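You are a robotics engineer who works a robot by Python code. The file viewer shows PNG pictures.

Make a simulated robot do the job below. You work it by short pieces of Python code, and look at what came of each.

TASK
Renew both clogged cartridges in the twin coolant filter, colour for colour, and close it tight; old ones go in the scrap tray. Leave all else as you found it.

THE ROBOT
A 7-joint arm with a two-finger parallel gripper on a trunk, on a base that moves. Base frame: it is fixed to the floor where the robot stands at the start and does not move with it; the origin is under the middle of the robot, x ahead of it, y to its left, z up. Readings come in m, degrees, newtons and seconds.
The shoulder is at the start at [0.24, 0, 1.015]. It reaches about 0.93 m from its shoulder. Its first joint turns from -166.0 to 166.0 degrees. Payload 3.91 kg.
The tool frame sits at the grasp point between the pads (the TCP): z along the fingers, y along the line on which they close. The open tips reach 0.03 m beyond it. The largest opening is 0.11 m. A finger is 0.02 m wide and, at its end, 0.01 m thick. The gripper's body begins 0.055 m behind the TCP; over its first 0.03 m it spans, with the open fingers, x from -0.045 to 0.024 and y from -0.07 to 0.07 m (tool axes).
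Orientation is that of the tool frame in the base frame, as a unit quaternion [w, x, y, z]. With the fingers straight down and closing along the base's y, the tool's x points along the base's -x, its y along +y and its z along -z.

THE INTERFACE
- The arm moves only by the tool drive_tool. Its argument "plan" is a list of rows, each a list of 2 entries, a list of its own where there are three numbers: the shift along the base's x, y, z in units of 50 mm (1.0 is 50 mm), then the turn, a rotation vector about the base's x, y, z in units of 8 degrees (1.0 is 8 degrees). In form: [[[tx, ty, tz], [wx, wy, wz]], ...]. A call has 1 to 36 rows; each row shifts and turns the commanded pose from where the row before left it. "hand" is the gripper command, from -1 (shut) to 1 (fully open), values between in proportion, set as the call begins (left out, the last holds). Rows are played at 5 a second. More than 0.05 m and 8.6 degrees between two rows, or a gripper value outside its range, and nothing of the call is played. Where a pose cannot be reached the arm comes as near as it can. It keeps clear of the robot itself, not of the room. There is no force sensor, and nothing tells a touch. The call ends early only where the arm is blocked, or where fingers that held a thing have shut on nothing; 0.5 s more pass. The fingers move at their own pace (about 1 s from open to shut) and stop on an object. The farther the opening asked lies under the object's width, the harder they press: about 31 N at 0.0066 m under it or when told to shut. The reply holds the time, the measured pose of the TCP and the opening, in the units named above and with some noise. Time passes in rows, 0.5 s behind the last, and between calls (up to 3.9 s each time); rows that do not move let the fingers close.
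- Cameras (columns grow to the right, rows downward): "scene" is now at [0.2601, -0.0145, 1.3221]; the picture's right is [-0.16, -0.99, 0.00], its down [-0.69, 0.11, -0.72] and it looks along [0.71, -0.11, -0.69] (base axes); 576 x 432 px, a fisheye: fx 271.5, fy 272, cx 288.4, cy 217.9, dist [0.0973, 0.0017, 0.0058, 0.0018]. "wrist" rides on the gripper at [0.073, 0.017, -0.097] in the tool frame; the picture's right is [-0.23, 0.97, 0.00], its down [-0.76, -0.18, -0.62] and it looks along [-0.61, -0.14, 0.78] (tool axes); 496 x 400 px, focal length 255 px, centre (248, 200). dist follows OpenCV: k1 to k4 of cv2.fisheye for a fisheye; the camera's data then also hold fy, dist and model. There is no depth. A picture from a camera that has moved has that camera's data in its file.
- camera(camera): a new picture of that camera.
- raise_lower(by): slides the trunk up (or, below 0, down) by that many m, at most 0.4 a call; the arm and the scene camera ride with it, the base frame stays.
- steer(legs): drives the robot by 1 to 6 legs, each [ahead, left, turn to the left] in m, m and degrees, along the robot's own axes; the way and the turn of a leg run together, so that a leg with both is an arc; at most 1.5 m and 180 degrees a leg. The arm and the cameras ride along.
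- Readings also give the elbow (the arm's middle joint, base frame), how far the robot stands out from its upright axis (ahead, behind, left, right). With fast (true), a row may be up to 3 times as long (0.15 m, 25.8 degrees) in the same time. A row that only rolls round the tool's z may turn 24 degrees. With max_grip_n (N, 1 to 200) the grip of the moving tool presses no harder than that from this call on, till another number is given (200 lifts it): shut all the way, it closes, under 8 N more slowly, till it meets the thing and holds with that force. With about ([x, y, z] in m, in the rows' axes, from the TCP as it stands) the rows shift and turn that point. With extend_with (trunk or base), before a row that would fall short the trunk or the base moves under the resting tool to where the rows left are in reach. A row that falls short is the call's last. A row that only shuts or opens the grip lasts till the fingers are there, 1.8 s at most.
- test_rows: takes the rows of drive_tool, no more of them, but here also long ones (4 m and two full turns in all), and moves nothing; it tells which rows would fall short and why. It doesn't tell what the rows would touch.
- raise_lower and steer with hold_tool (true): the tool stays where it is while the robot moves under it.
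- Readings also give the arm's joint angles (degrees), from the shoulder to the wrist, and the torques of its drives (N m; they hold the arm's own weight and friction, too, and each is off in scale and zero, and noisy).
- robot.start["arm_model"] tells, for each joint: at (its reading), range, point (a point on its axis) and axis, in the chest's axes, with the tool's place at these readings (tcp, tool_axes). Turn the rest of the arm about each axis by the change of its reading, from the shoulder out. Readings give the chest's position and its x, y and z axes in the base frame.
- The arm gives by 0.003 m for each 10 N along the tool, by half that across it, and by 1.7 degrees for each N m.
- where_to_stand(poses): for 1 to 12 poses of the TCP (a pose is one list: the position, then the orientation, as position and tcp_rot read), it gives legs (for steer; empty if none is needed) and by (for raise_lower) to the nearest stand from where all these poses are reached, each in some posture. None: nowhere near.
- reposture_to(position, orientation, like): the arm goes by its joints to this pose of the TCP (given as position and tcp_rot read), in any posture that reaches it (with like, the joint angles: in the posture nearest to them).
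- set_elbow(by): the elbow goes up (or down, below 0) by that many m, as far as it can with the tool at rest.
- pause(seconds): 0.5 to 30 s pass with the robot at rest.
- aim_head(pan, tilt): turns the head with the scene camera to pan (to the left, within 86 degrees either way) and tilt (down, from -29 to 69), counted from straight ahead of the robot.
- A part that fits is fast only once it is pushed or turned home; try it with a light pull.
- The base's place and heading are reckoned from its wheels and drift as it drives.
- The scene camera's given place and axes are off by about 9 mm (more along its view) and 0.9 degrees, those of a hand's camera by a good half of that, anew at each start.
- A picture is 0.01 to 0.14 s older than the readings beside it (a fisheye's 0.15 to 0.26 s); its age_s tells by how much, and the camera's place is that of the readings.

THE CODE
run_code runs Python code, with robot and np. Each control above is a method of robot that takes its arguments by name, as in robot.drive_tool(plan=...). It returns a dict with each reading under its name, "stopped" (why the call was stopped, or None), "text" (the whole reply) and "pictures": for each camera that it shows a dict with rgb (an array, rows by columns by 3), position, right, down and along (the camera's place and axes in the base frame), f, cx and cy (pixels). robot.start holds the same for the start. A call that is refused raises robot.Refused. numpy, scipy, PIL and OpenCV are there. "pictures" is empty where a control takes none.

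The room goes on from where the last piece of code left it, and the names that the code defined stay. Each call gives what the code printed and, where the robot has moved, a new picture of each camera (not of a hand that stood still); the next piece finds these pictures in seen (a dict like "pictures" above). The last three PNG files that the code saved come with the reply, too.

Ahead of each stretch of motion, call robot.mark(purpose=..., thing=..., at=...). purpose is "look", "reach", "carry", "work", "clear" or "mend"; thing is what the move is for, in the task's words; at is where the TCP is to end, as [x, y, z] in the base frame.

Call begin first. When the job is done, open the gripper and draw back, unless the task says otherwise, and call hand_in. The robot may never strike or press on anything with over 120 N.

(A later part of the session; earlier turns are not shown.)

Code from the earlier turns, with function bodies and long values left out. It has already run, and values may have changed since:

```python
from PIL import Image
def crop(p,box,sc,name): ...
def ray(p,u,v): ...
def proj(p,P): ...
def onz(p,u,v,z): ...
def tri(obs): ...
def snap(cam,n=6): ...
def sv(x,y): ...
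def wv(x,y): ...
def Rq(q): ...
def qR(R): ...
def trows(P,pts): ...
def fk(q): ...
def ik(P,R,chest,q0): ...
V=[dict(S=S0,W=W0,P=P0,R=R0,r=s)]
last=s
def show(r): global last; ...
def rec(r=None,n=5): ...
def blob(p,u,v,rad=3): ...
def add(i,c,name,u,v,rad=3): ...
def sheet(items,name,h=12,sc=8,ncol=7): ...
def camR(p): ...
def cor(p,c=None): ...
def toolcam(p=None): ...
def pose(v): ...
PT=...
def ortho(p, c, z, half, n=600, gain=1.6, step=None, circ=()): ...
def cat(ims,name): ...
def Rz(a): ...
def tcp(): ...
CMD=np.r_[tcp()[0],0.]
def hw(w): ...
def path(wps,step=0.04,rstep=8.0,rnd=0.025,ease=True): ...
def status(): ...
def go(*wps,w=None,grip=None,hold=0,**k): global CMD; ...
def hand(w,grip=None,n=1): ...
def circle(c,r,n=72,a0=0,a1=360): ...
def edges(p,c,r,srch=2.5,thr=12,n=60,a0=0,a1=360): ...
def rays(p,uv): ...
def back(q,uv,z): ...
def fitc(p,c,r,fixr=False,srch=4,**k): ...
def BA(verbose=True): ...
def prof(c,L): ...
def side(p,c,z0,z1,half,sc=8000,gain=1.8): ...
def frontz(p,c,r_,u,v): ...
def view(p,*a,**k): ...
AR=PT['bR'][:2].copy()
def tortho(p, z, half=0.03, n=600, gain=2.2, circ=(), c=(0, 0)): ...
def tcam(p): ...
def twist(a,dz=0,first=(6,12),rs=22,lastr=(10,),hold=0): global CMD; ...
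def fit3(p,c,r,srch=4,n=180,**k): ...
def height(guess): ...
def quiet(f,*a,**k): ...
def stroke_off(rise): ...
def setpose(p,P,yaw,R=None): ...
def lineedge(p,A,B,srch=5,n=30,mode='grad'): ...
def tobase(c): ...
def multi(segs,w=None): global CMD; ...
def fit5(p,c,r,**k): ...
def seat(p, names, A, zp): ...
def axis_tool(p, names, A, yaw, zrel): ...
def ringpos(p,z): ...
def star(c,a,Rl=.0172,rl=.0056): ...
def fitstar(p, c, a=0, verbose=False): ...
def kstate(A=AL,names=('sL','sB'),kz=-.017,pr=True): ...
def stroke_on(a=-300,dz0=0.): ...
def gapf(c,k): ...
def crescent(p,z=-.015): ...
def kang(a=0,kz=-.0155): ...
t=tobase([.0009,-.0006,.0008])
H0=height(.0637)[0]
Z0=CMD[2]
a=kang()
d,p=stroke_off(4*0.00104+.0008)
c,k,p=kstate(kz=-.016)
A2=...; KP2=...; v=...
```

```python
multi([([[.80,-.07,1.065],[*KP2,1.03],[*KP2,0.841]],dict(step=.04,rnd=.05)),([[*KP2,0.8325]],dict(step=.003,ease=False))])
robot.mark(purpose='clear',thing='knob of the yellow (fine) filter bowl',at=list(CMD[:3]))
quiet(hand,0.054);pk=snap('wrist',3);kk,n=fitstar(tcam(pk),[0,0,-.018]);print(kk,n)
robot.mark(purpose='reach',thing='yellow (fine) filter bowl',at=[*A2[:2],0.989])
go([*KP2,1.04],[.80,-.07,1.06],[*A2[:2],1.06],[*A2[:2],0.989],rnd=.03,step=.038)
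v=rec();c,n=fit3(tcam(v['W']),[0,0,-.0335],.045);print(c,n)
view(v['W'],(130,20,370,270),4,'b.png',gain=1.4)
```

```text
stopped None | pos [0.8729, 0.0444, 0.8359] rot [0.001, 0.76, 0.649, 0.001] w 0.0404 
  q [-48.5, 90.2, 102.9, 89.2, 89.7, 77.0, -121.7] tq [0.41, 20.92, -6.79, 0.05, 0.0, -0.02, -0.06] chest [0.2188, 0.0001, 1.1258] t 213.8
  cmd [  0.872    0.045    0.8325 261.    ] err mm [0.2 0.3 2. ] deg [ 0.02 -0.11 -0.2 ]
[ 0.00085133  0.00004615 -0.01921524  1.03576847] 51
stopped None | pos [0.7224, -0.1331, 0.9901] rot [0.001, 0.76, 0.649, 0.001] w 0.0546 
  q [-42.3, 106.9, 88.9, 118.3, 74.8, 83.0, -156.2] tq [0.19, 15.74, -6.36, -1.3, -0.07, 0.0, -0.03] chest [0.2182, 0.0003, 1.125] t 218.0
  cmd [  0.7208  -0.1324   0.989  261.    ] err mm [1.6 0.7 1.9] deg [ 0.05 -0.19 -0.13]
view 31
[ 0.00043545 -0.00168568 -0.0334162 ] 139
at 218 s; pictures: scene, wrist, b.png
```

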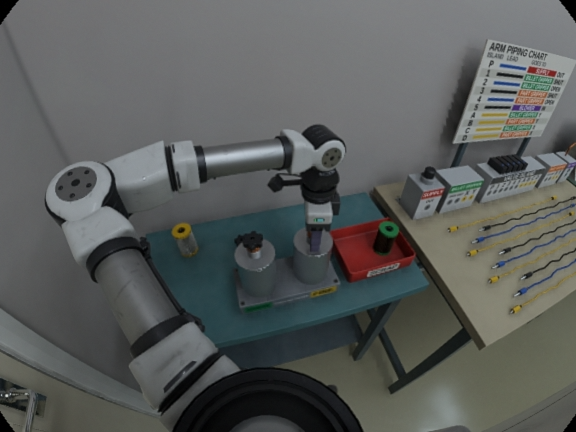

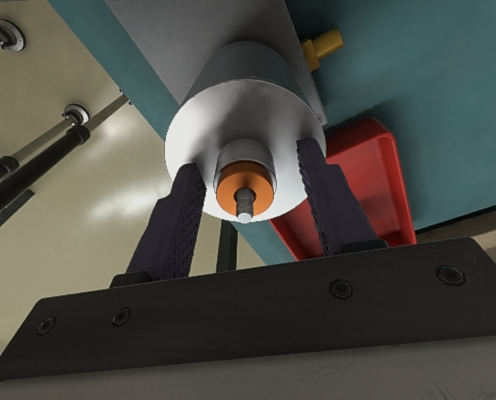

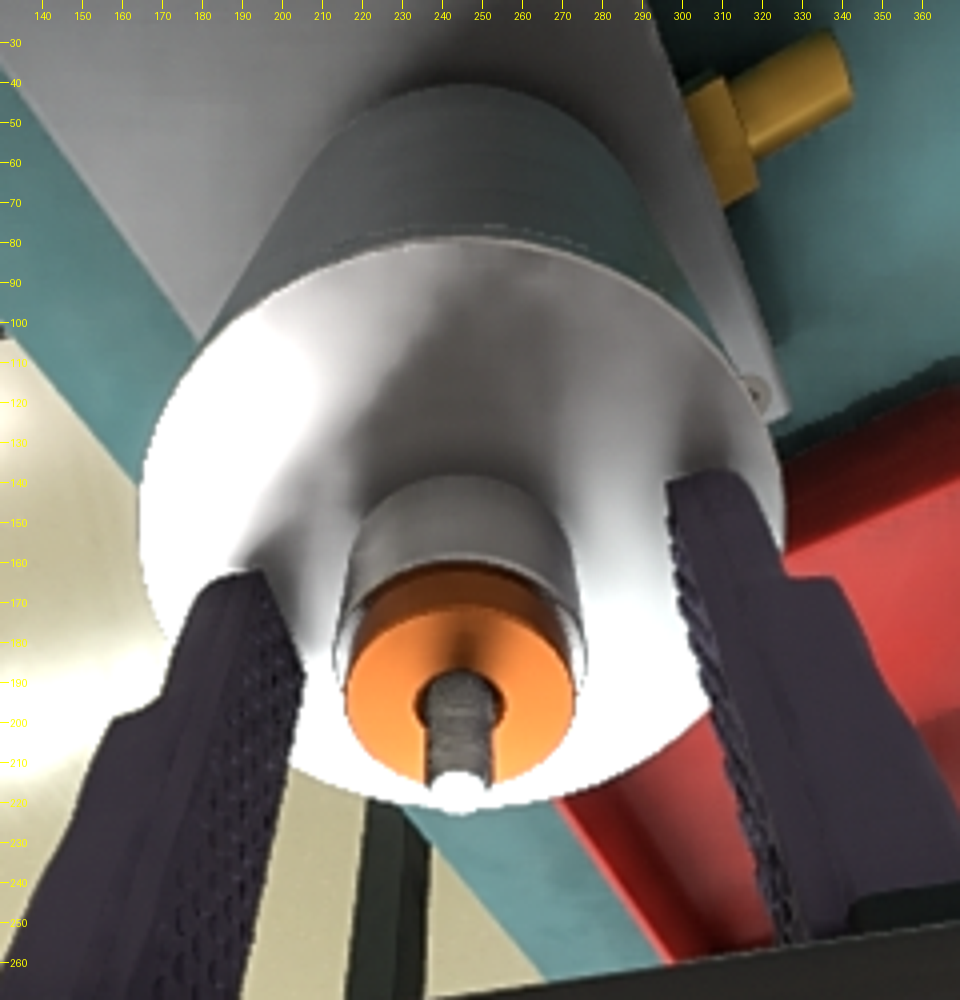

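```python
A2=tobase([c[0],c[1]-.0002,0]);quiet(go,A2,w=.04,hold=1);quiet(hand,0);v=rec();iB=len(V)-1;print(A2,fit3(tcam(v['W']),[0,0,-.0335],.045),last['grip_width'])
BP2=np.array([0.888,-0.095])
robot.mark(purpose='carry',thing='yellow (fine) filter bowl',at=[*BP2,0.949])
multi([([[*A2[:2],CMD[2]+.024]],dict(step=.008,ease=False)),([[*A2[:2],1.178]],dict(step=.028))])
v=rec();print(fit3(tcam(v['W']),[0,0,-.0335],.045))
cat([tortho(V[iB]['W'],-.004,.02,gain=1.4,circ=[.0138,.0052]),tortho(v['W'],-.004,.02,gain=1.4,circ=[.0138,.0052])],'a.png')
view(v['S'],(260,140,380,310),6,'b.png',gain=1.6)
```

```text
view 32
[ 0.71916534 -0.13257533  0.989     ] (array([ 0.00055251, -0.00030115, -0.03386268]), 134) 0.0307
stopped None | pos [0.7205, -0.1309, 1.1797] rot [0.001, 0.76, 0.649, 0.001] w 0.0304 
  q [-43.2, 119.0, 70.8, 104.7, 56.9, 98.9, -150.1] tq [-0.11, 15.35, -6.83, -3.19, -0.01, 0.01, -0.04] chest [0.2183, 0.0003, 1.1253] t 222.3
  cmd [  0.7192  -0.1326   1.178  261.    ] err mm [0.4 0.7 1.3] deg [-0.03 -0.13 -0.  ]
view 33
(array([ 0.00055955, -0.00013175, -0.03376193]), 141)
at 222 s; pictures: scene, wrist, a.png, b.png
```

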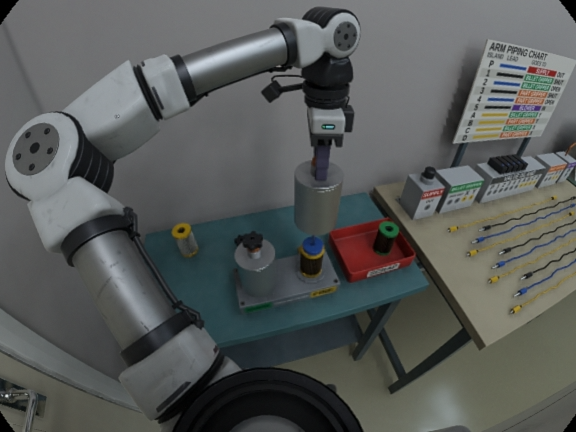

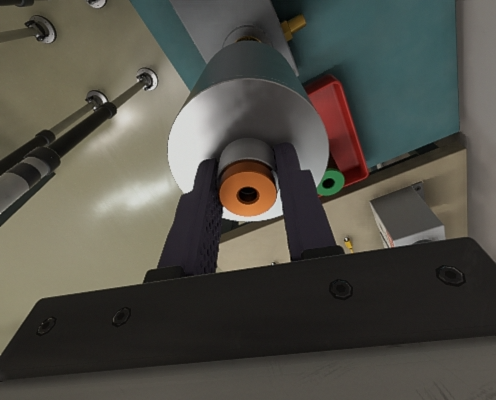

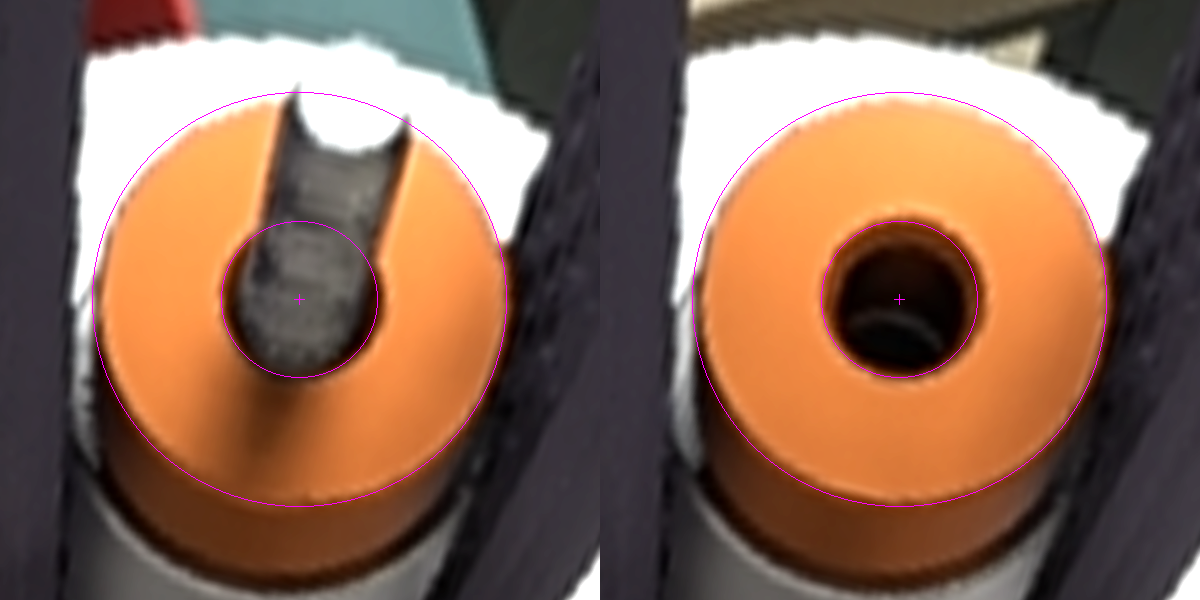

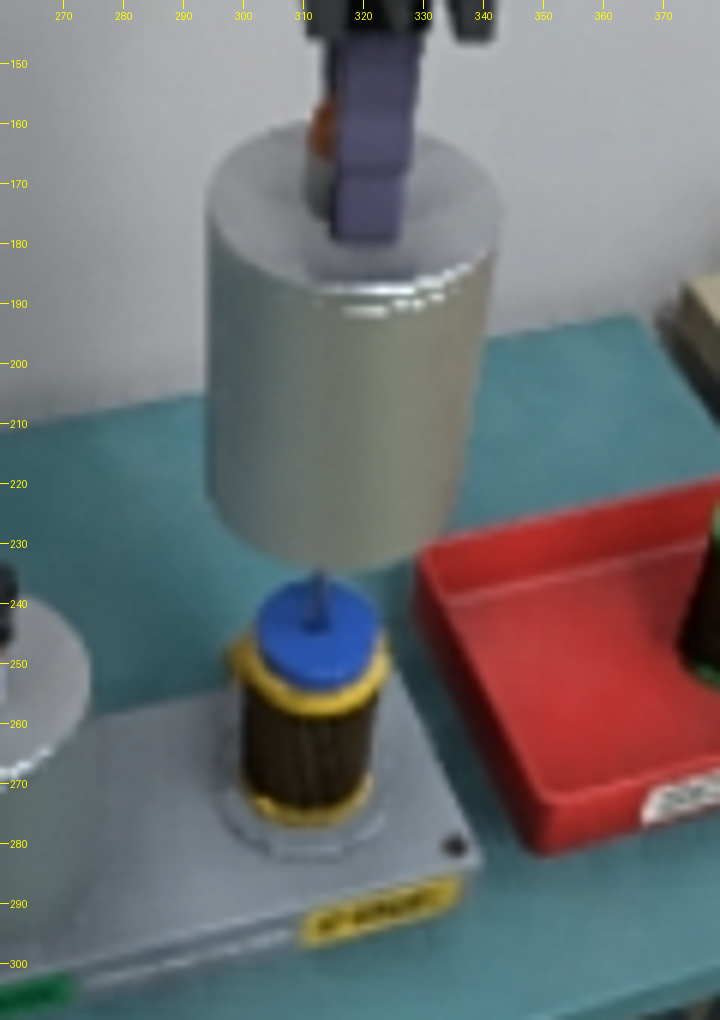

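```python
multi([([[*BP2,1.175],[*BP2,0.959]],dict(step=.03,rnd=.05)),([[*BP2,0.9485]],dict(step=.0036,ease=False))])
robot.mark(purpose='clear',thing='yellow (fine) filter bowl',at=list(CMD[:3]))
quiet(hand,0.066);pb=snap('wrist',3);cb,n=fit3(tcam(pb),[0,0,-.0335],.045);print(cb,n);BPark2=tobase(cb)
robot.mark(purpose='reach',thing='blue hold-down disc on the old yellow cartridge',at=[*A2[:2],0.966])
go([*BP2,1.06],[*A2[:2],1.06],[*A2[:2],0.9655],rnd=.03,step=.035);v=rec();iD=len(V)-1
c,n=fit3(tcam(v['W']),[0,0,-.0235],.024);print(c,n)
cat([tortho(v['W'],c[2],.035,circ=[.024,.006])],'a.png')
```

```text
stopped None | pos [0.8885, -0.0951, 0.951] rot [0.001, 0.76, 0.649, 0.0] w 0.0304 
  q [-32.9, 98.6, 94.9, 84.9, 81.1, 85.9, -132.3] tq [0.51, 22.76, -7.4, -0.84, -0.12, 0.13, -0.03] chest [0.2182, -0.0003, 1.1258] t 226.0
  cmd [  0.888   -0.095    0.9485 261.    ] err mm [1.5 0.8 0.6] deg [ 0.03 -0.11 -0.08]
[ 0.00085799 -0.00044247 -0.03329373] 116
stopped None | pos [0.7194, -0.1335, 0.9672] rot [0.0, 0.76, 0.65, 0.001] w 0.0665 
  q [-41.8, 104.0, 91.0, 119.2, 78.3, 82.4, -157.5] tq [-0.14, 16.06, -6.42, -0.7, -0.07, 0.05, -0.07] chest [0.2184, -0.0001, 1.1268] t 229.7
  cmd [  0.7192  -0.1326   0.9655 261.    ] err mm [1.1 0.1 1.1] deg [ 0.09 -0.1  -0.13]
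view 34
[ 0.00037417 -0.00025628 -0.02369906] 155
at 230 s; pictures: scene, wrist, a.png
```

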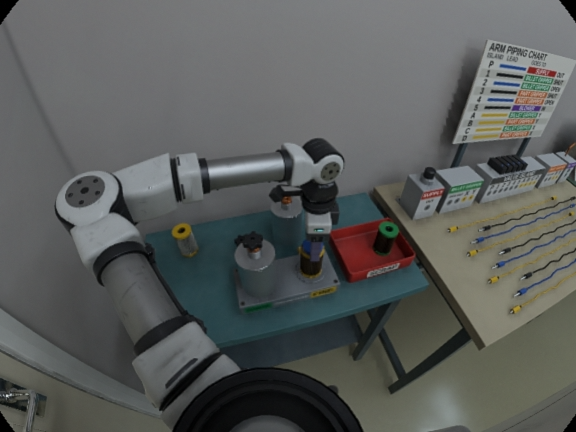

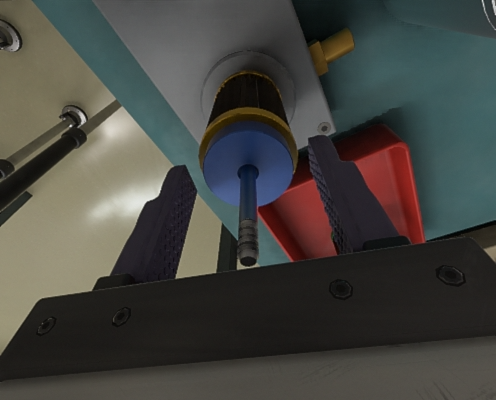

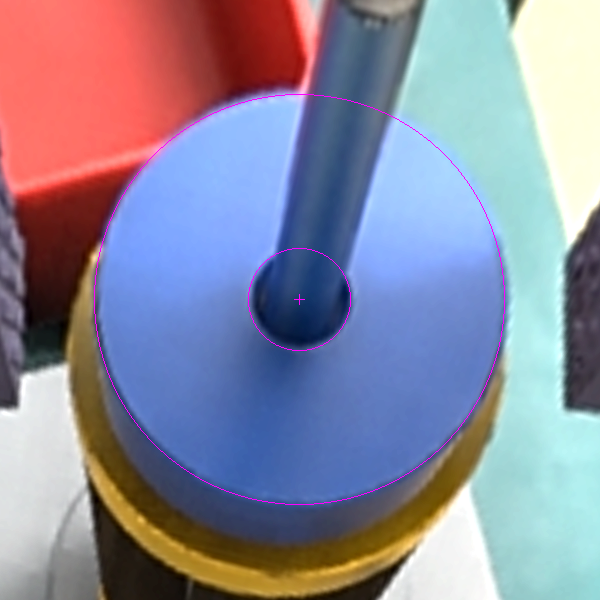

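```python
hand(0);assert .044<last['grip_width']<.05
Y=np.array([0.872,0.210])
robot.mark(purpose='carry',thing='blue hold-down disc, to the new yellow cartridge',at=[*Y,0.920])
multi([([[*A2[:2],1.048]],dict(step=.017,ease=False)),([[*A2[:2],1.075],[*Y,1.06],[*Y,0.99]],dict(step=.038,rnd=.035))])
v=rec()
cd,n=fit3(tcam(v['W']),[0,0,-.0235],.024);print(cd,n)
c,n=fit3(tcam(v['W']),[0,0,-.104],.028,srch=4);print(c,n,tobase(c))
cat([tortho(V[-1]['W'],c[2],.04,circ=[.028,.012],c=c[:2],gain=1.6),tortho(V[-1]['W'],cd[2],.035,circ=[.024,.006])],'a.png')
```

```text
stopped None | pos [0.7193, -0.1335, 0.9673] rot [0.0, 0.76, 0.65, 0.0] w 0.046 
  q [-41.9, 104.0, 91.0, 119.2, 78.3, 82.4, -157.4] tq [0.34, 15.85, -6.33, -0.92, -0.05, 0.06, -0.05] chest [0.2184, -0.0001, 1.1268] t 231.2
  cmd [  0.7192  -0.1326   0.9655 261.    ] err mm [1.  0.1 1.3] deg [ 0.08 -0.05 -0.12]
stopped None | pos [0.8734, 0.2105, 0.9914] rot [0.001, 0.76, 0.65, 0.001] w 0.046 
  q [-61.1, 98.2, 89.2, 79.9, 82.2, 92.2, -100.0] tq [0.05, 21.98, -6.66, -0.15, 0.01, -0.04, -0.08] chest [0.218, 0.0006, 1.1253] t 235.4
  cmd [  0.872   0.21    0.99  261.   ] err mm [1.8 0.2 1.4] deg [ 0.03 -0.07 -0.13]
view 35
[ 0.00070885 -0.00065742 -0.02439565] 142
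[ 0.00070121 -0.00122207 -0.10409521] 117 [0.87097959 0.20945167 0.88590479]
at 235 s; pictures: scene, wrist, a.png
```

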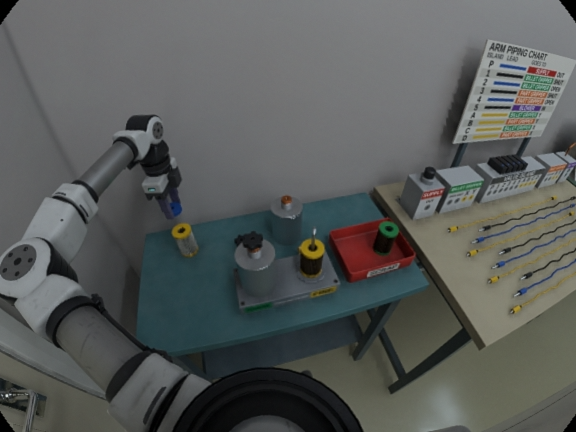

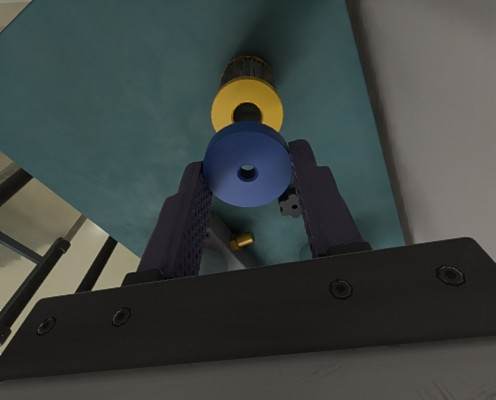

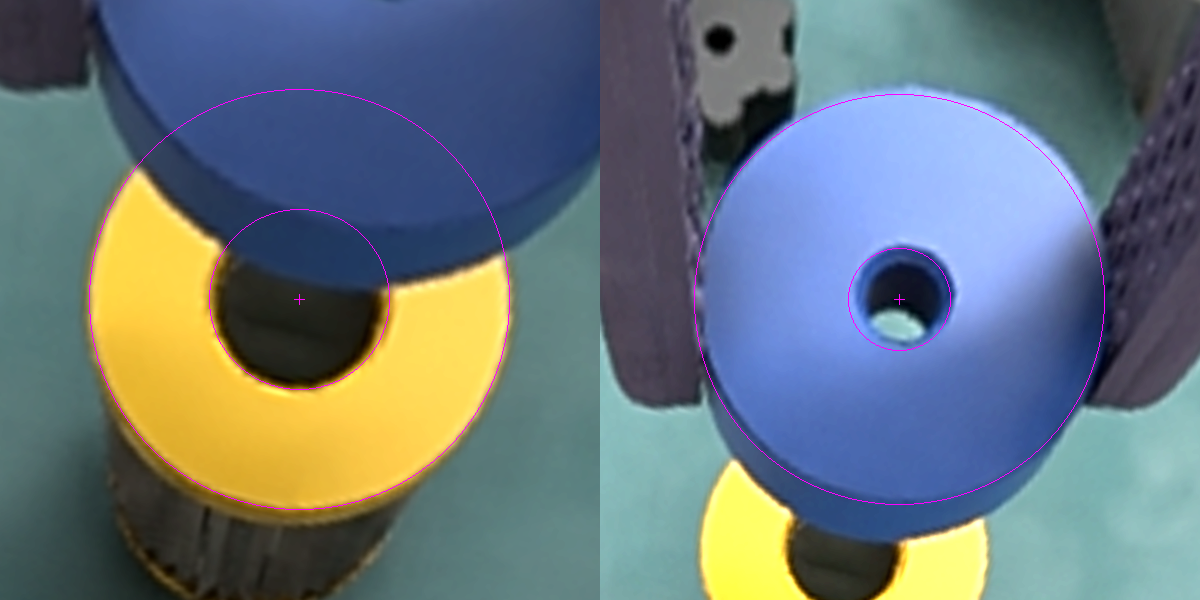

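```python
t=CMD[:3]+Rz(CMD[3])@np.r_[c[:2]-cd[:2],0]
multi([([[*t[:2],0.929]],dict(step=.022)),([[*t[:2],0.9203]],dict(step=.003,ease=False))])
robot.mark(purpose='clear',thing='blue hold-down disc',at=list(CMD[:3]))
quiet(hand,0.072);v=rec()
cd,n=fit3(tcam(v['W']),[0,0,-.0245],.024);cc,m=fit3(tcam(v['W']),[0,0,-.035],.028,srch=2.5,a0=70,a1=290);print('disc',cd,n,'cart',cc,m)
YN=tobase(cc);print(YN)
cat([tortho(V[-1]['W'],cd[2],.04,circ=[.024,.006])],'a.png')
if np.linalg.norm((cd-cc)[:2])<.0015:
    robot.mark(purpose='reach',thing='clogged yellow cartridge',at=[*A2[:2],0.950])
    go([*t[:2],1.06],[*A2[:2],1.06],[*A2[:2],0.9495],rnd=.03,step=.04)
    v=rec();iO=len(V)-1;print(fit3(tcam(v['W']),[0,0,-.02],.028))
```

```text
stopped None | pos [0.8723, 0.211, 0.9217] rot [0.001, 0.76, 0.65, 0.001] w 0.046 
  q [-61.4, 92.6, 92.8, 81.3, 87.1, 87.6, -100.7] tq [0.73, 22.93, -6.69, 0.26, -0.07, 0.02, -0.08] chest [0.2179, 0.0005, 1.1254] t 237.4
  cmd [  0.8714   0.2101   0.9203 261.    ] err mm [0.4 1.  1.7] deg [ 0.08 -0.04 -0.08]
view 36
disc [ 0.00076549 -0.0005681  -0.02439008] 159 cart [ 0.00085319 -0.00025175 -0.03527472] 158
[0.87135769 0.20924564 0.88502528]
stopped None | pos [0.7203, -0.1319, 0.9508] rot [-0.001, 0.761, 0.649, 0.001] w 0.0721 
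  q [-41.7, 102.6, 92.6, 119.5, 80.3, 81.6, -157.8] tq [-0.2, 16.05, -6.54, -0.51, -0.12, 0.0, -0.03] chest [0.2178, 0.0005, 1.1254] t 242.1
  cmd [  0.7192  -0.1326   0.9495 261.    ] err mm [1.4 1.  0.6] deg [ 0.1   0.   -0.06]
view 37
(array([ 0.0009755 , -0.00006805, -0.01954932]), 153)
at 242 s; pictures: scene, wrist, a.png
```

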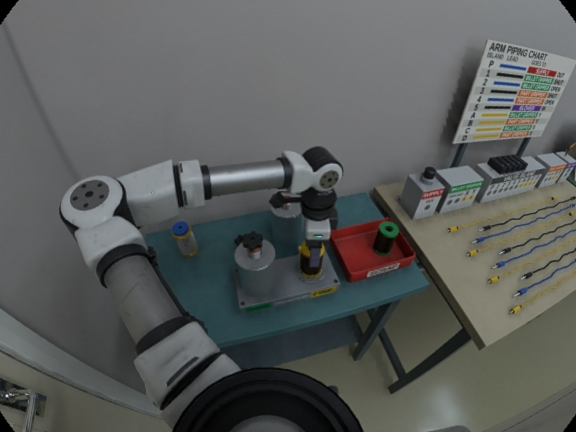

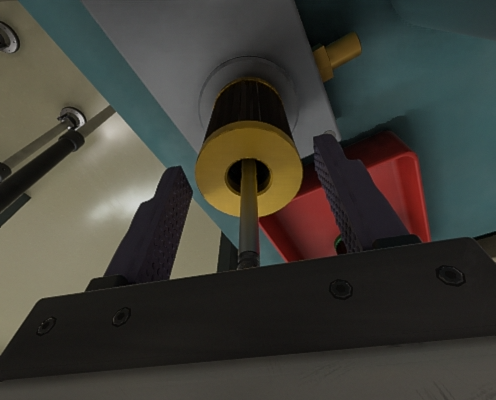

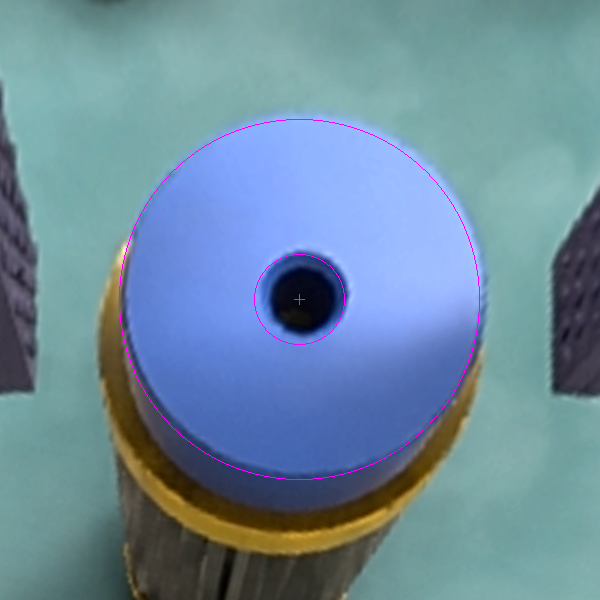

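```python
hand(0);assert last['grip_width']>.05
T2=np.array([0.770,-0.285])
robot.mark(purpose='carry',thing='clogged yellow cartridge, to the scrap tray',at=[*T2,0.909])
multi([([[*A2[:2],0.974]],dict(step=.008,ease=False)),([[*A2[:2],1.142],[*T2,1.142,255],[*T2,0.920]],dict(step=.034,rnd=.025)),([[*T2,0.9085]],dict(step=.004,ease=False))])
v=rec();print(fit3(tcam(v['W']),[0,0,-.02],.028))
```

```text
stopped None | pos [0.7204, -0.1319, 0.9508] rot [-0.001, 0.761, 0.649, 0.001] w 0.0535 
  q [-41.7, 102.6, 92.6, 119.5, 80.2, 81.6, -157.7] tq [0.27, 15.89, -6.33, -0.79, -0.1, 0.08, -0.05] chest [0.2179, 0.0005, 1.1254] t 243.2
  cmd [  0.7192  -0.1326   0.9495 261.    ] err mm [1.5 0.9 0.5] deg [ 0.08  0.02 -0.06]
stopped None | pos [0.7707, -0.2861, 0.9109] rot [-0.001, 0.793, 0.61, -0.001] w 0.0535 
  q [-14.6, 99.7, 100.3, 95.7, 81.0, 79.0, -154.4] tq [0.35, 19.85, -6.11, -0.6, -0.05, -0.04, -0.07] chest [0.2177, 0.0006, 1.1251] t 248.5
  cmd [  0.77    -0.285    0.9085 255.    ] err mm [0.4 0.3 2. ] deg [ 0.02  0.18 -0.03]
view 38
(array([ 0.00117596, -0.00051603, -0.01972914]), 157)
at 248 s; pictures: scene, wrist
```

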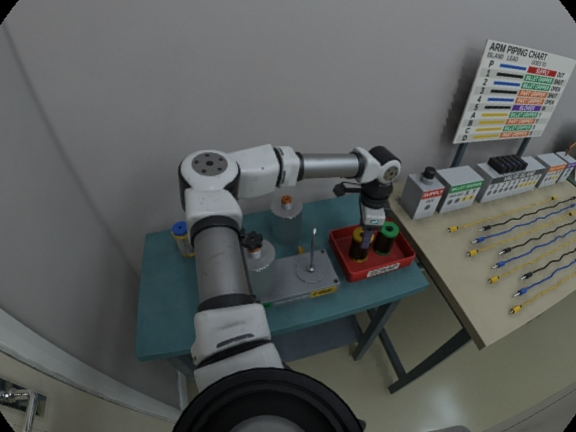

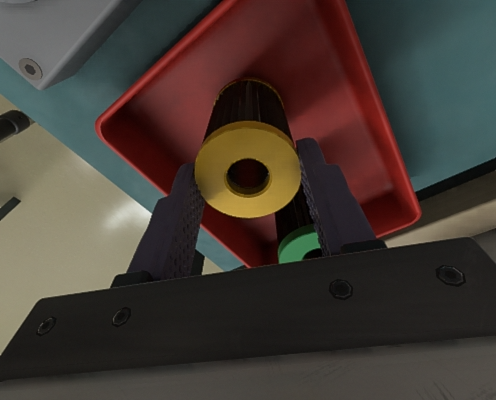

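```python
robot.mark(purpose='clear',thing='clogged yellow cartridge',at=list(CMD[:3]))
quiet(hand,0.074);assert last['grip_width']>.068
robot.mark(purpose='reach',thing='new yellow cartridge',at=[*YN[:2],0.905])
go([*T2,1.06],[*YN[:2],1.05,261],[*YN[:2],0.905],rnd=.055,step=.042)
v=rec()
cd,n=fit3(tcam(v['W']),[0,0,-.0095],.024);cc,m=fit3(tcam(v['W']),[0,0,-.02],.028,srch=2.5,a0=70,a1=290);print('disc',cd,n,'cart',cc,m)
cat([tortho(V[-1]['W'],-.0095,.04,circ=[.024,.006]),tortho(V[-1]['W'],-.02,.04,circ=[.028])],'a.png')
view(v['S'],(260,180,430,310),6,'b.png',gain=1.6)
```

```text
stopped None | pos [0.8726, 0.2094, 0.9066] rot [-0.001, 0.762, 0.647, -0.001] w 0.0736 
  q [-61.0, 93.5, 96.1, 81.2, 85.5, 84.7, -100.4] tq [-0.28, 22.29, -6.62, 0.05, -0.05, -0.01, -0.08] chest [0.2179, 0.0005, 1.1252] t 253.6
  cmd [  0.8714   0.2092   0.905  261.    ] err mm [0.  1.  0.9] deg [-0.07  0.23 -0.37]
view 39
disc [-0.00067663 -0.00042699 -0.0085564 ] 158 cart [-0.00084186 -0.00003198 -0.0192358 ] 151
at 254 s; pictures: scene, wrist, a.png, b.png
```

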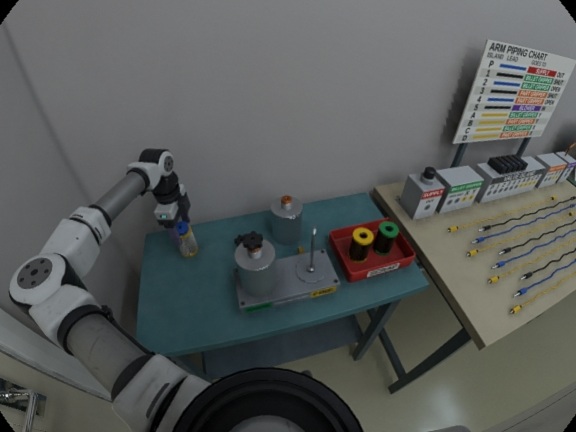

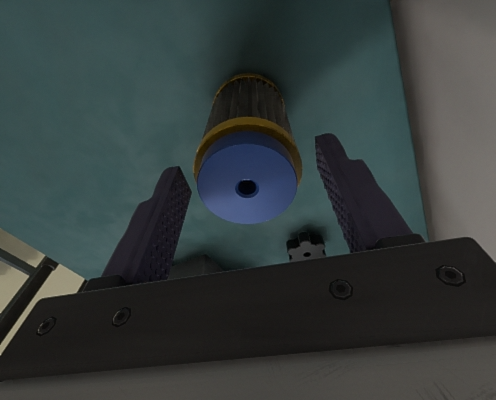

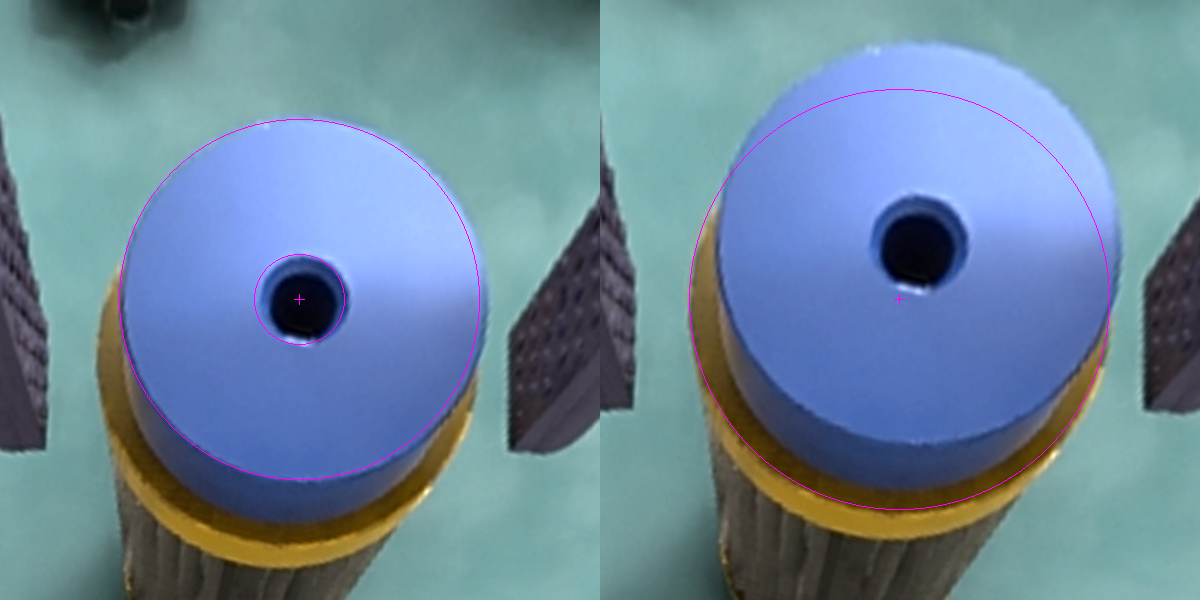

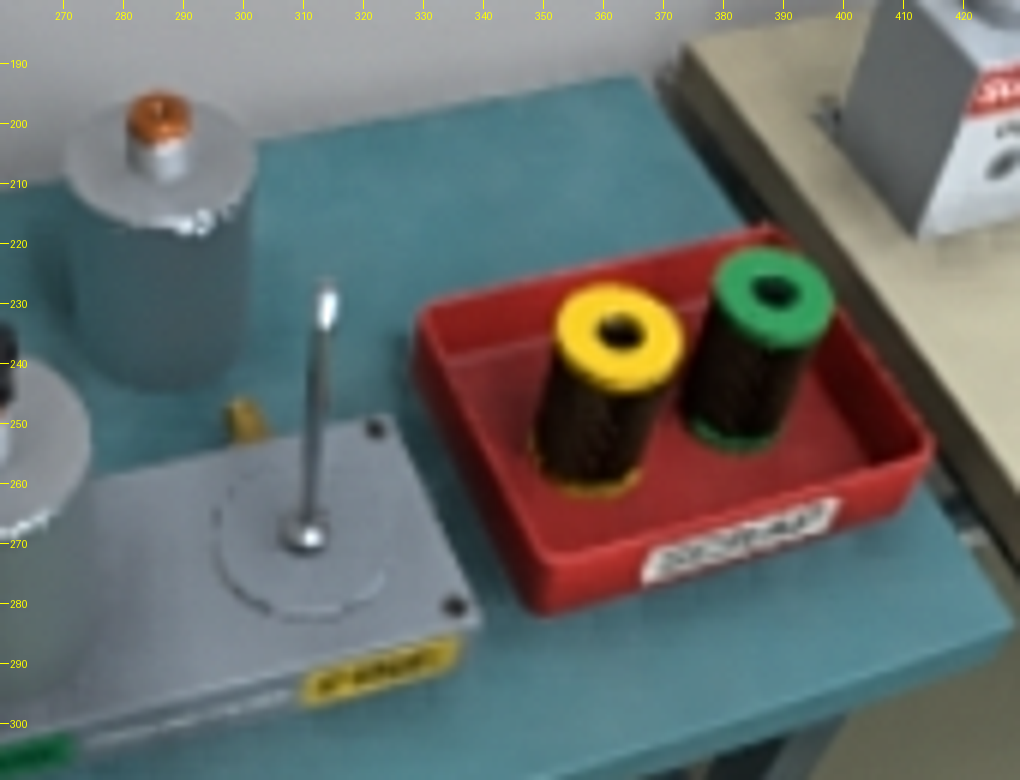

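```python
hand(0)
t=np.r_[A2[:2],0]+Rz(261)@[.0010,.0003,0]
robot.mark(purpose='carry',thing='new yellow cartridge, onto the fine filter rod',at=[*t[:2],0.949])
go([*YN[:2],1.142],[*t[:2],1.142],[*t[:2],1.122],rnd=.05,step=.034)
p1=snap('wrist',3);cd,n=fit3(tcam(p1),[0,0,-.0095],.024);ft=fitc(tcam(p1),[0,0,-.1095],.028,fixr=True,srch=2.5,a0=110,a1=230)[0];print(cd,n,ft)
assert np.linalg.norm(ft[:2])<.003 and np.linalg.norm(cd[:2])<.002
go([*t[:2],1.027],step=.025);v=rec()
PT['sC']=PT['sR']+PT['sB']-PT['sL']
def axis1(p,zrel,yaw=261):
    q=cor(tcam(p));d=Rz(-yaw)@np.r_[PT['sC'][:2]-AR,0];b=blob(p,*proj(q,d+[0,0,zrel])[0],3.2);return ((onz(q,*b,zrel)-d)*1e3).round(2),np.round(b,1)
for i,z in((30,1.066),(iD,.9668),(iO,.9505),(-1,1.028)):
    print(i,axis1(V[i]['W'],.8375-z),(fitc(tcam(V[i]['W']),[0,0,.839-z],.0395,srch=2.5,a0=70,a1=290)[0]*1e3).round(2))
print(fit3(tcam(V[30]['W']),[0,0,-.109],.045),fit3(tcam(v['W']),[0,0,-.0095],.024))
```

```text
stopped None | pos [0.8725, 0.2094, 0.9067] rot [0.0, 0.761, 0.649, -0.002] w 0.0548 
  q [-61.0, 93.5, 96.2, 81.2, 85.4, 84.7, -100.8] tq [0.2, 22.21, -6.66, -0.12, -0.08, 0.04, -0.05] chest [0.2179, 0.0005, 1.1252] t 255.1
  cmd [  0.8714   0.2092   0.905  261.    ] err mm [0.4 0.7 0. ] deg [-0.09  0.27 -0.04]
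stopped None | pos [0.7198, -0.1349, 1.1241] rot [0.0, 0.76, 0.65, -0.001] w 0.0548 
  q [-42.2, 112.4, 73.5, 110.1, 63.1, 96.7, -153.8] tq [0.37, 16.15, -6.33, -2.55, -0.06, 0.02, -0.02] chest [0.2179, 0.0004, 1.1251] t 259.6
  cmd [  0.7193  -0.1336   1.122  261.    ] err mm [ 1.5 -0.1  2.2] deg [0.05 0.12 0.07]
[-0.00074701 -0.00084289 -0.00881359] 159 [ 0.00036315 -0.00063113 -0.1095    ]
stopped None | pos [0.7204, -0.1338, 1.0268] rot [0.0, 0.76, 0.65, 0.0] w 0.0548 
  q [-42.3, 106.2, 82.9, 116.8, 72.3, 88.9, -156.3] tq [0.86, 16.11, -6.76, -1.68, -0.18, 0.11, -0.02] chest [0.2194, 0.0011, 1.1242] t 261.3
  cmd [  0.7193  -0.1336   1.027  261.    ] err mm [1.1 0.7 0.3] deg [ 0.05  0.03 -0.05]
view 40
30 (array([   0.11,   -0.4 , -228.5 ]), array([304.4,  94.7])) [  49.34  -11.92 -227.  ]
34 (array([  -0.11,    0.24, -129.3 ]), array([323.9, 128.2])) [  -0.51    0.84 -127.8 ]
37 (array([  -0.82,    0.77, -113.  ]), array([328.9, 135.1])) [   0.35    0.09 -111.5 ]
-1 (array([  -1.14,   -0.06, -190.5 ]), array([310.6, 104.3])) [  -0.95   -0.52 -189.  ]
(array([ 0.00063939, -0.00101175, -0.10973638]), 131) (array([-0.00074045, -0.00078139, -0.00869775]), 160)
at 261 s; pictures: scene, wrist
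```

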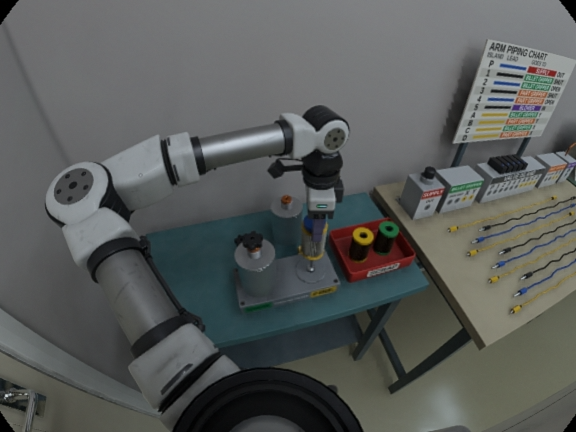

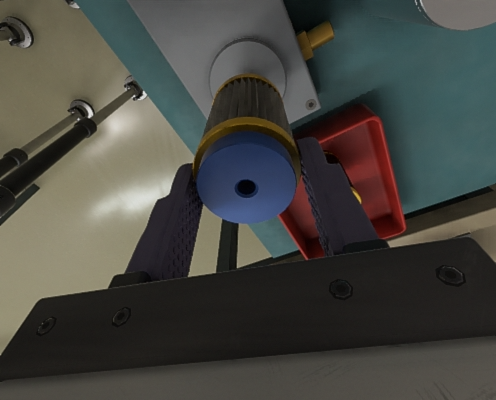

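```python
go([*t[:2],1.015],step=.003,ease=False)
p1=snap('wrist',3);c,n=fit3(tcam(p1),[0,0,-.009],.024);print(c,n)
if n>130 and abs(c[2]+.0088)<.001:
    multi([([[*t[:2],0.966]],dict(step=.016)),([[*t[:2],0.9475]],dict(step=.004,ease=False))])
    v=rec();print('disc',fit3(tcam(v['W']),[0,0,-.009],.024))
    print(axis1(v['W'],.8375-.951),(fitc(tcam(v['W']),[0,0,.839-.951],.0395,srch=2.5,a0=70,a1=290)[0]*1e3).round(2))
view(V[-1]['W'],(150,10,360,270),4,'b.png',gain=1.8)
```

```text
stopped None | pos [0.7209, -0.1345, 1.015] rot [-0.001, 0.76, 0.65, 0.0] w 0.0548 
  q [-42.2, 105.6, 84.3, 117.3, 73.5, 87.9, -156.6] tq [0.74, 15.82, -6.59, -1.6, -0.07, 0.1, -0.03] chest [0.2193, 0.0011, 1.1242] t 262.5
  cmd [  0.7193  -0.1336   1.015  261.    ] err mm [2.1 0.1 1. ] deg [0.03 0.   0.07]
[-0.0007492  -0.00088585 -0.00862197] 160
stopped None | pos [0.7197, -0.1337, 0.9525] rot [-0.001, 0.76, 0.65, 0.0] w 0.0548 
  q [-41.3, 101.7, 92.0, 119.1, 80.5, 82.7, -158.0] tq [1.03, 14.5, -5.03, -0.59, 0.05, -0.15, -0.02] chest [0.2192, 0.0011, 1.1244] t 264.6
  cmd [  0.7193  -0.1336   0.9475 261.    ] err mm [ 1.5 -0.5  3.5] deg [ 0.04  0.14 -0.08]
view 41
disc (array([-0.00067361, -0.00109462, -0.00846195]), 142)
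(array([  -1.59,   -0.25, -113.5 ]), array([327.5, 134.3])) [  -0.08   -0.31 -112.  ]
at 265 s; pictures: scene, wrist, b.png
```

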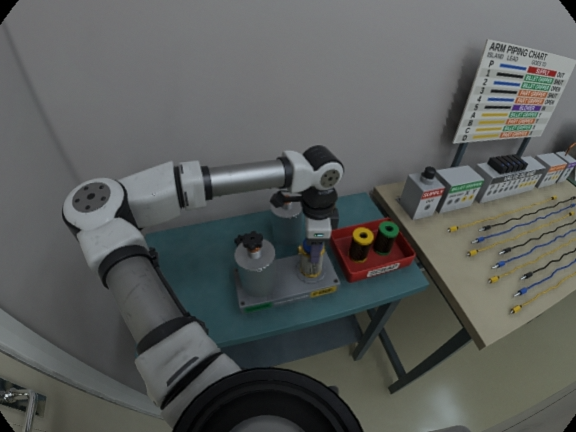

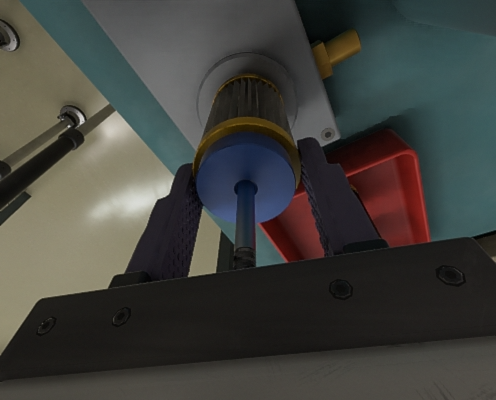

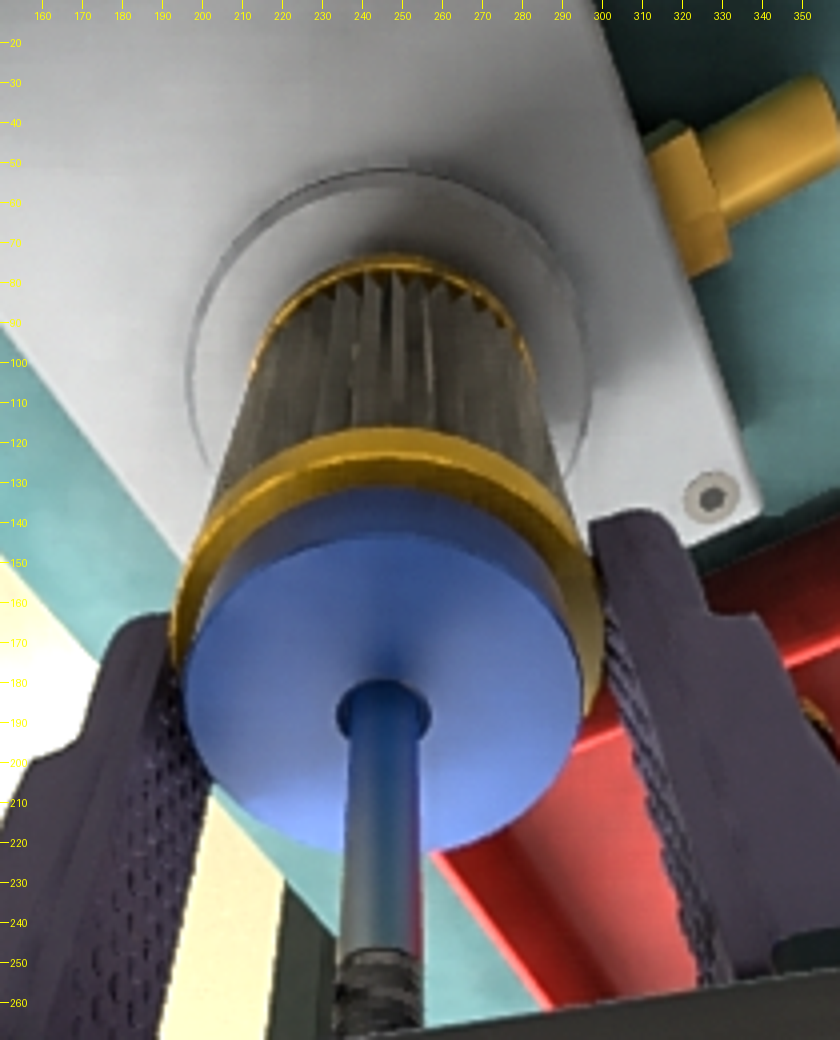

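```python
robot.mark(purpose='clear',thing='new yellow cartridge',at=[*t[:2],0.950])
quiet(go,[*t[:2],0.950],w=0.066,hold=2);assert last['grip_width']>.062
robot.mark(purpose='reach',thing='yellow (fine) filter bowl',at=[*BPark2[:2],BPark2[2]+.0338])
go([*t[:2],1.06],[*BPark2[:2],1.06],[*BPark2[:2],BPark2[2]+.034],rnd=.03,step=.035)
v=rec();c,n=fit3(tcam(v['W']),[0,0,-.034],.045);print(c,n,ringpos(v['W'],-.005),ringpos(V[iB]['W'],-.005))
assert n>100 and np.linalg.norm(c[:2])<.003
tb=tobase([c[0],c[1]-.0002,0]);quiet(go,tb,w=.04,hold=1);quiet(hand,0);print(last['grip_width'])
cat([Image.fromarray(np.clip(V[i]['S']['rgb']*1.7,0,255).astype(np.uint8)).crop((280,215,350,295)).resize((560,640),Image.BICUBIC) for i in(33,-1)],'b.png')
t=np.array([A2[0]-.0005,A2[1]-.0004])
robot.mark(purpose='carry',thing='yellow (fine) filter bowl',at=[*t,0.988])
go([*tb[:2],1.178],[*t,1.178],[*t,1.056],rnd=.03,step=.03)
v=rec();print(fit3(tcam(v['W']),[0,0,-.034],.045))
cat([tortho(V[iB]['W'],-.0045,.02,gain=1.4,circ=[.0138,.0052]),tortho(v['W'],-.0045,.02,gain=1.4,circ=[.0138,.0052])],'a.png')
```

```text
stopped None | pos [0.8907, -0.0958, 0.9506] rot [-0.001, 0.761, 0.649, -0.001] w 0.066 
  q [-32.6, 97.5, 93.8, 84.5, 82.1, 87.1, -132.4] tq [0.5, 21.11, -6.54, -0.32, -0.01, -0.02, -0.07] chest [0.2192, 0.001, 1.1247] t 268.4
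  cmd [  0.8877  -0.0958   0.9492 261.    ] err mm [2.5 0.9 1.7] deg [-0.03  0.08 -0.03]
view 42
[-0.00129026 -0.00082257 -0.03365588] 135 (array([-0.00363459, -0.00033587, -0.00183625]), 180) (array([-0.0019293 ,  0.00032172, -0.00200677]), 147)
0.0303
stopped None | pos [0.7201, -0.1335, 1.0576] rot [-0.001, 0.76, 0.65, -0.001] w 0.0295 
  q [-42.8, 109.5, 80.5, 115.2, 68.3, 90.0, -155.0] tq [0.1, 17.16, -7.64, -2.37, -0.13, 0.14, -0.04] chest [0.2195, 0.001, 1.124] t 274.6
  cmd [  0.7187  -0.133    1.056  261.    ] err mm [0.3 0.3 2.4] deg [-0.02  0.15 -0.08]
view 43
(array([-0.00055376, -0.0001295 , -0.03364502]), 139)
at 275 s; pictures: scene, wrist, b.png, a.png
```

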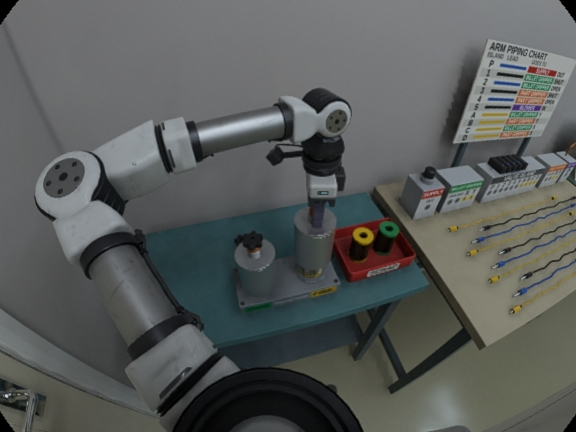

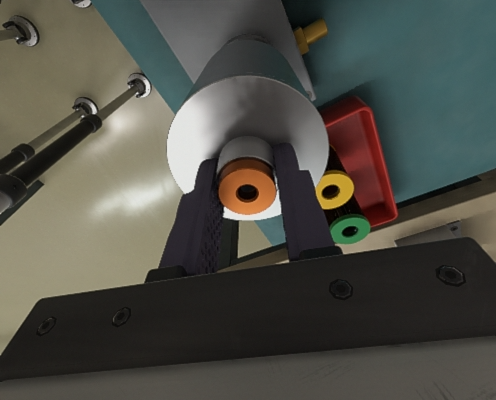

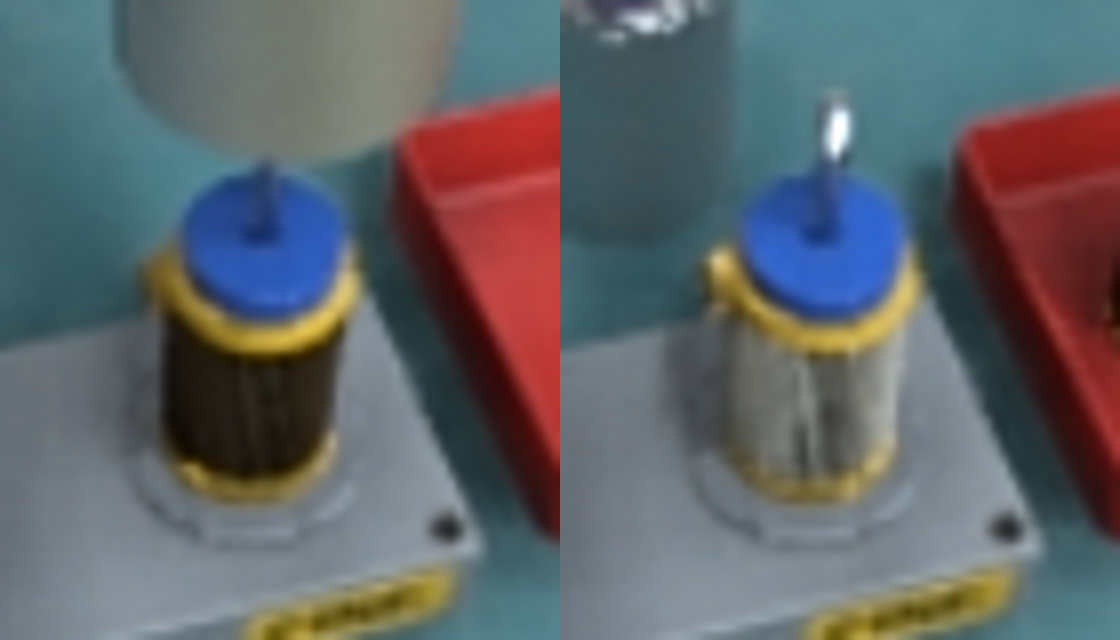

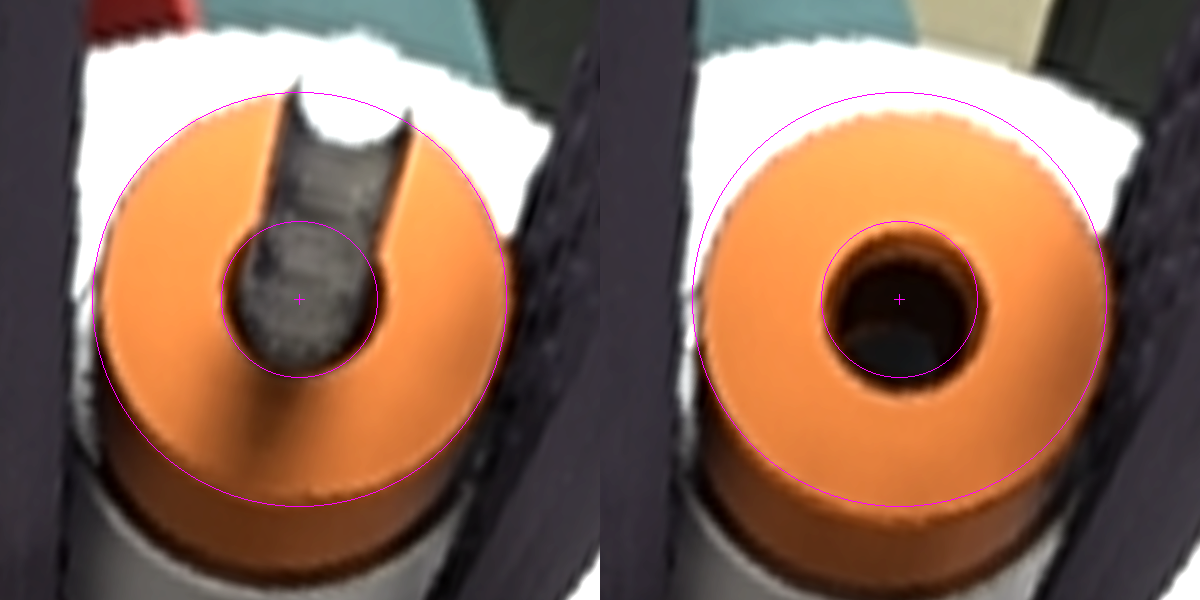

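```python
def nip(p,zt):
    a=p['rgb'].astype(float);ys,xs=np.mgrid[0:110,285:375];s_=a[ys,xs];m=np.clip(((s_[...,0]-s_[...,2])/(s_.sum(2)+1)-.05)/.15,0,1)
    B=back(cor(tcam(p)),np.c_[xs.ravel(),ys.ravel()],.82-zt);w=m.ravel()
    return ((w@B)/w.sum()*1e3)[:2].round(2)
for i,z,rod in((30,1.0662,(.64,-1.0)),(40,1.0275,(-.65,-.6)),(31,.990,(.44,-1.69)),(iB,.9904,(.55,-.3)),(43,1.0575,None)):
    n_=nip(V[i]['W'],z);print(i,n_,None if rod is None else (n_-rod).round(2),(fk(V[i]['r']['joint angles'])[0]+[.2187,.0003,1.1252]).round(4))
```

```text
30 [14.35 89.65] [13.71 90.65] [ 0.7214 -0.1317  1.0663]
40 [-13.77  78.15] [-13.12  78.75] [ 0.7204 -0.1337  1.0283]
31 [-20.57  71.66] [-21.01  73.35] [ 0.7223 -0.132   0.991 ]
32 [-20.66  73.29] [-21.21  73.59] [ 0.7203 -0.1321  0.9911]
43 [ 9.87 90.02] None [ 0.7201 -0.133   1.0583]
at 275 s; pictures: none, as the robot has not moved
```

```python
def nip(p,zt):
    a=p['rgb'].astype(float);ys,xs=np.mgrid[0:85,285:375];s_=a[ys,xs];m=np.clip(((s_[...,1]-s_[...,2])/(s_.sum(2)+1)-.05)/.10,0,1)
    B=back(cor(tcam(p)),np.c_[xs.ravel(),ys.ravel()],.82-zt);w=m.ravel()
    return ((w@B)/w.sum()*1e3)[:2].round(2)
for i,z,rod in((30,1.0662,(.64,-1.0)),(40,1.0275,(-.65,-.6)),(31,.990,(.44,-1.69)),(iB,.9904,(.55,-.3)),(43,1.0575,None)):
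    n_=nip(V[i]['W'],z);print(i,n_,None if rod is None else (n_-rod).round(2))
```

```text
30 [-21.32  73.08] [-21.96  74.08]
40 [-22.99  73.49] [-22.34  74.09]
31 [-21.12  71.63] [-21.56  73.32]
32 [-21.15  73.27] [-21.7   73.57]
43 [-22.83  74.45] None
at 275 s; pictures: none, as the robot has not moved
```

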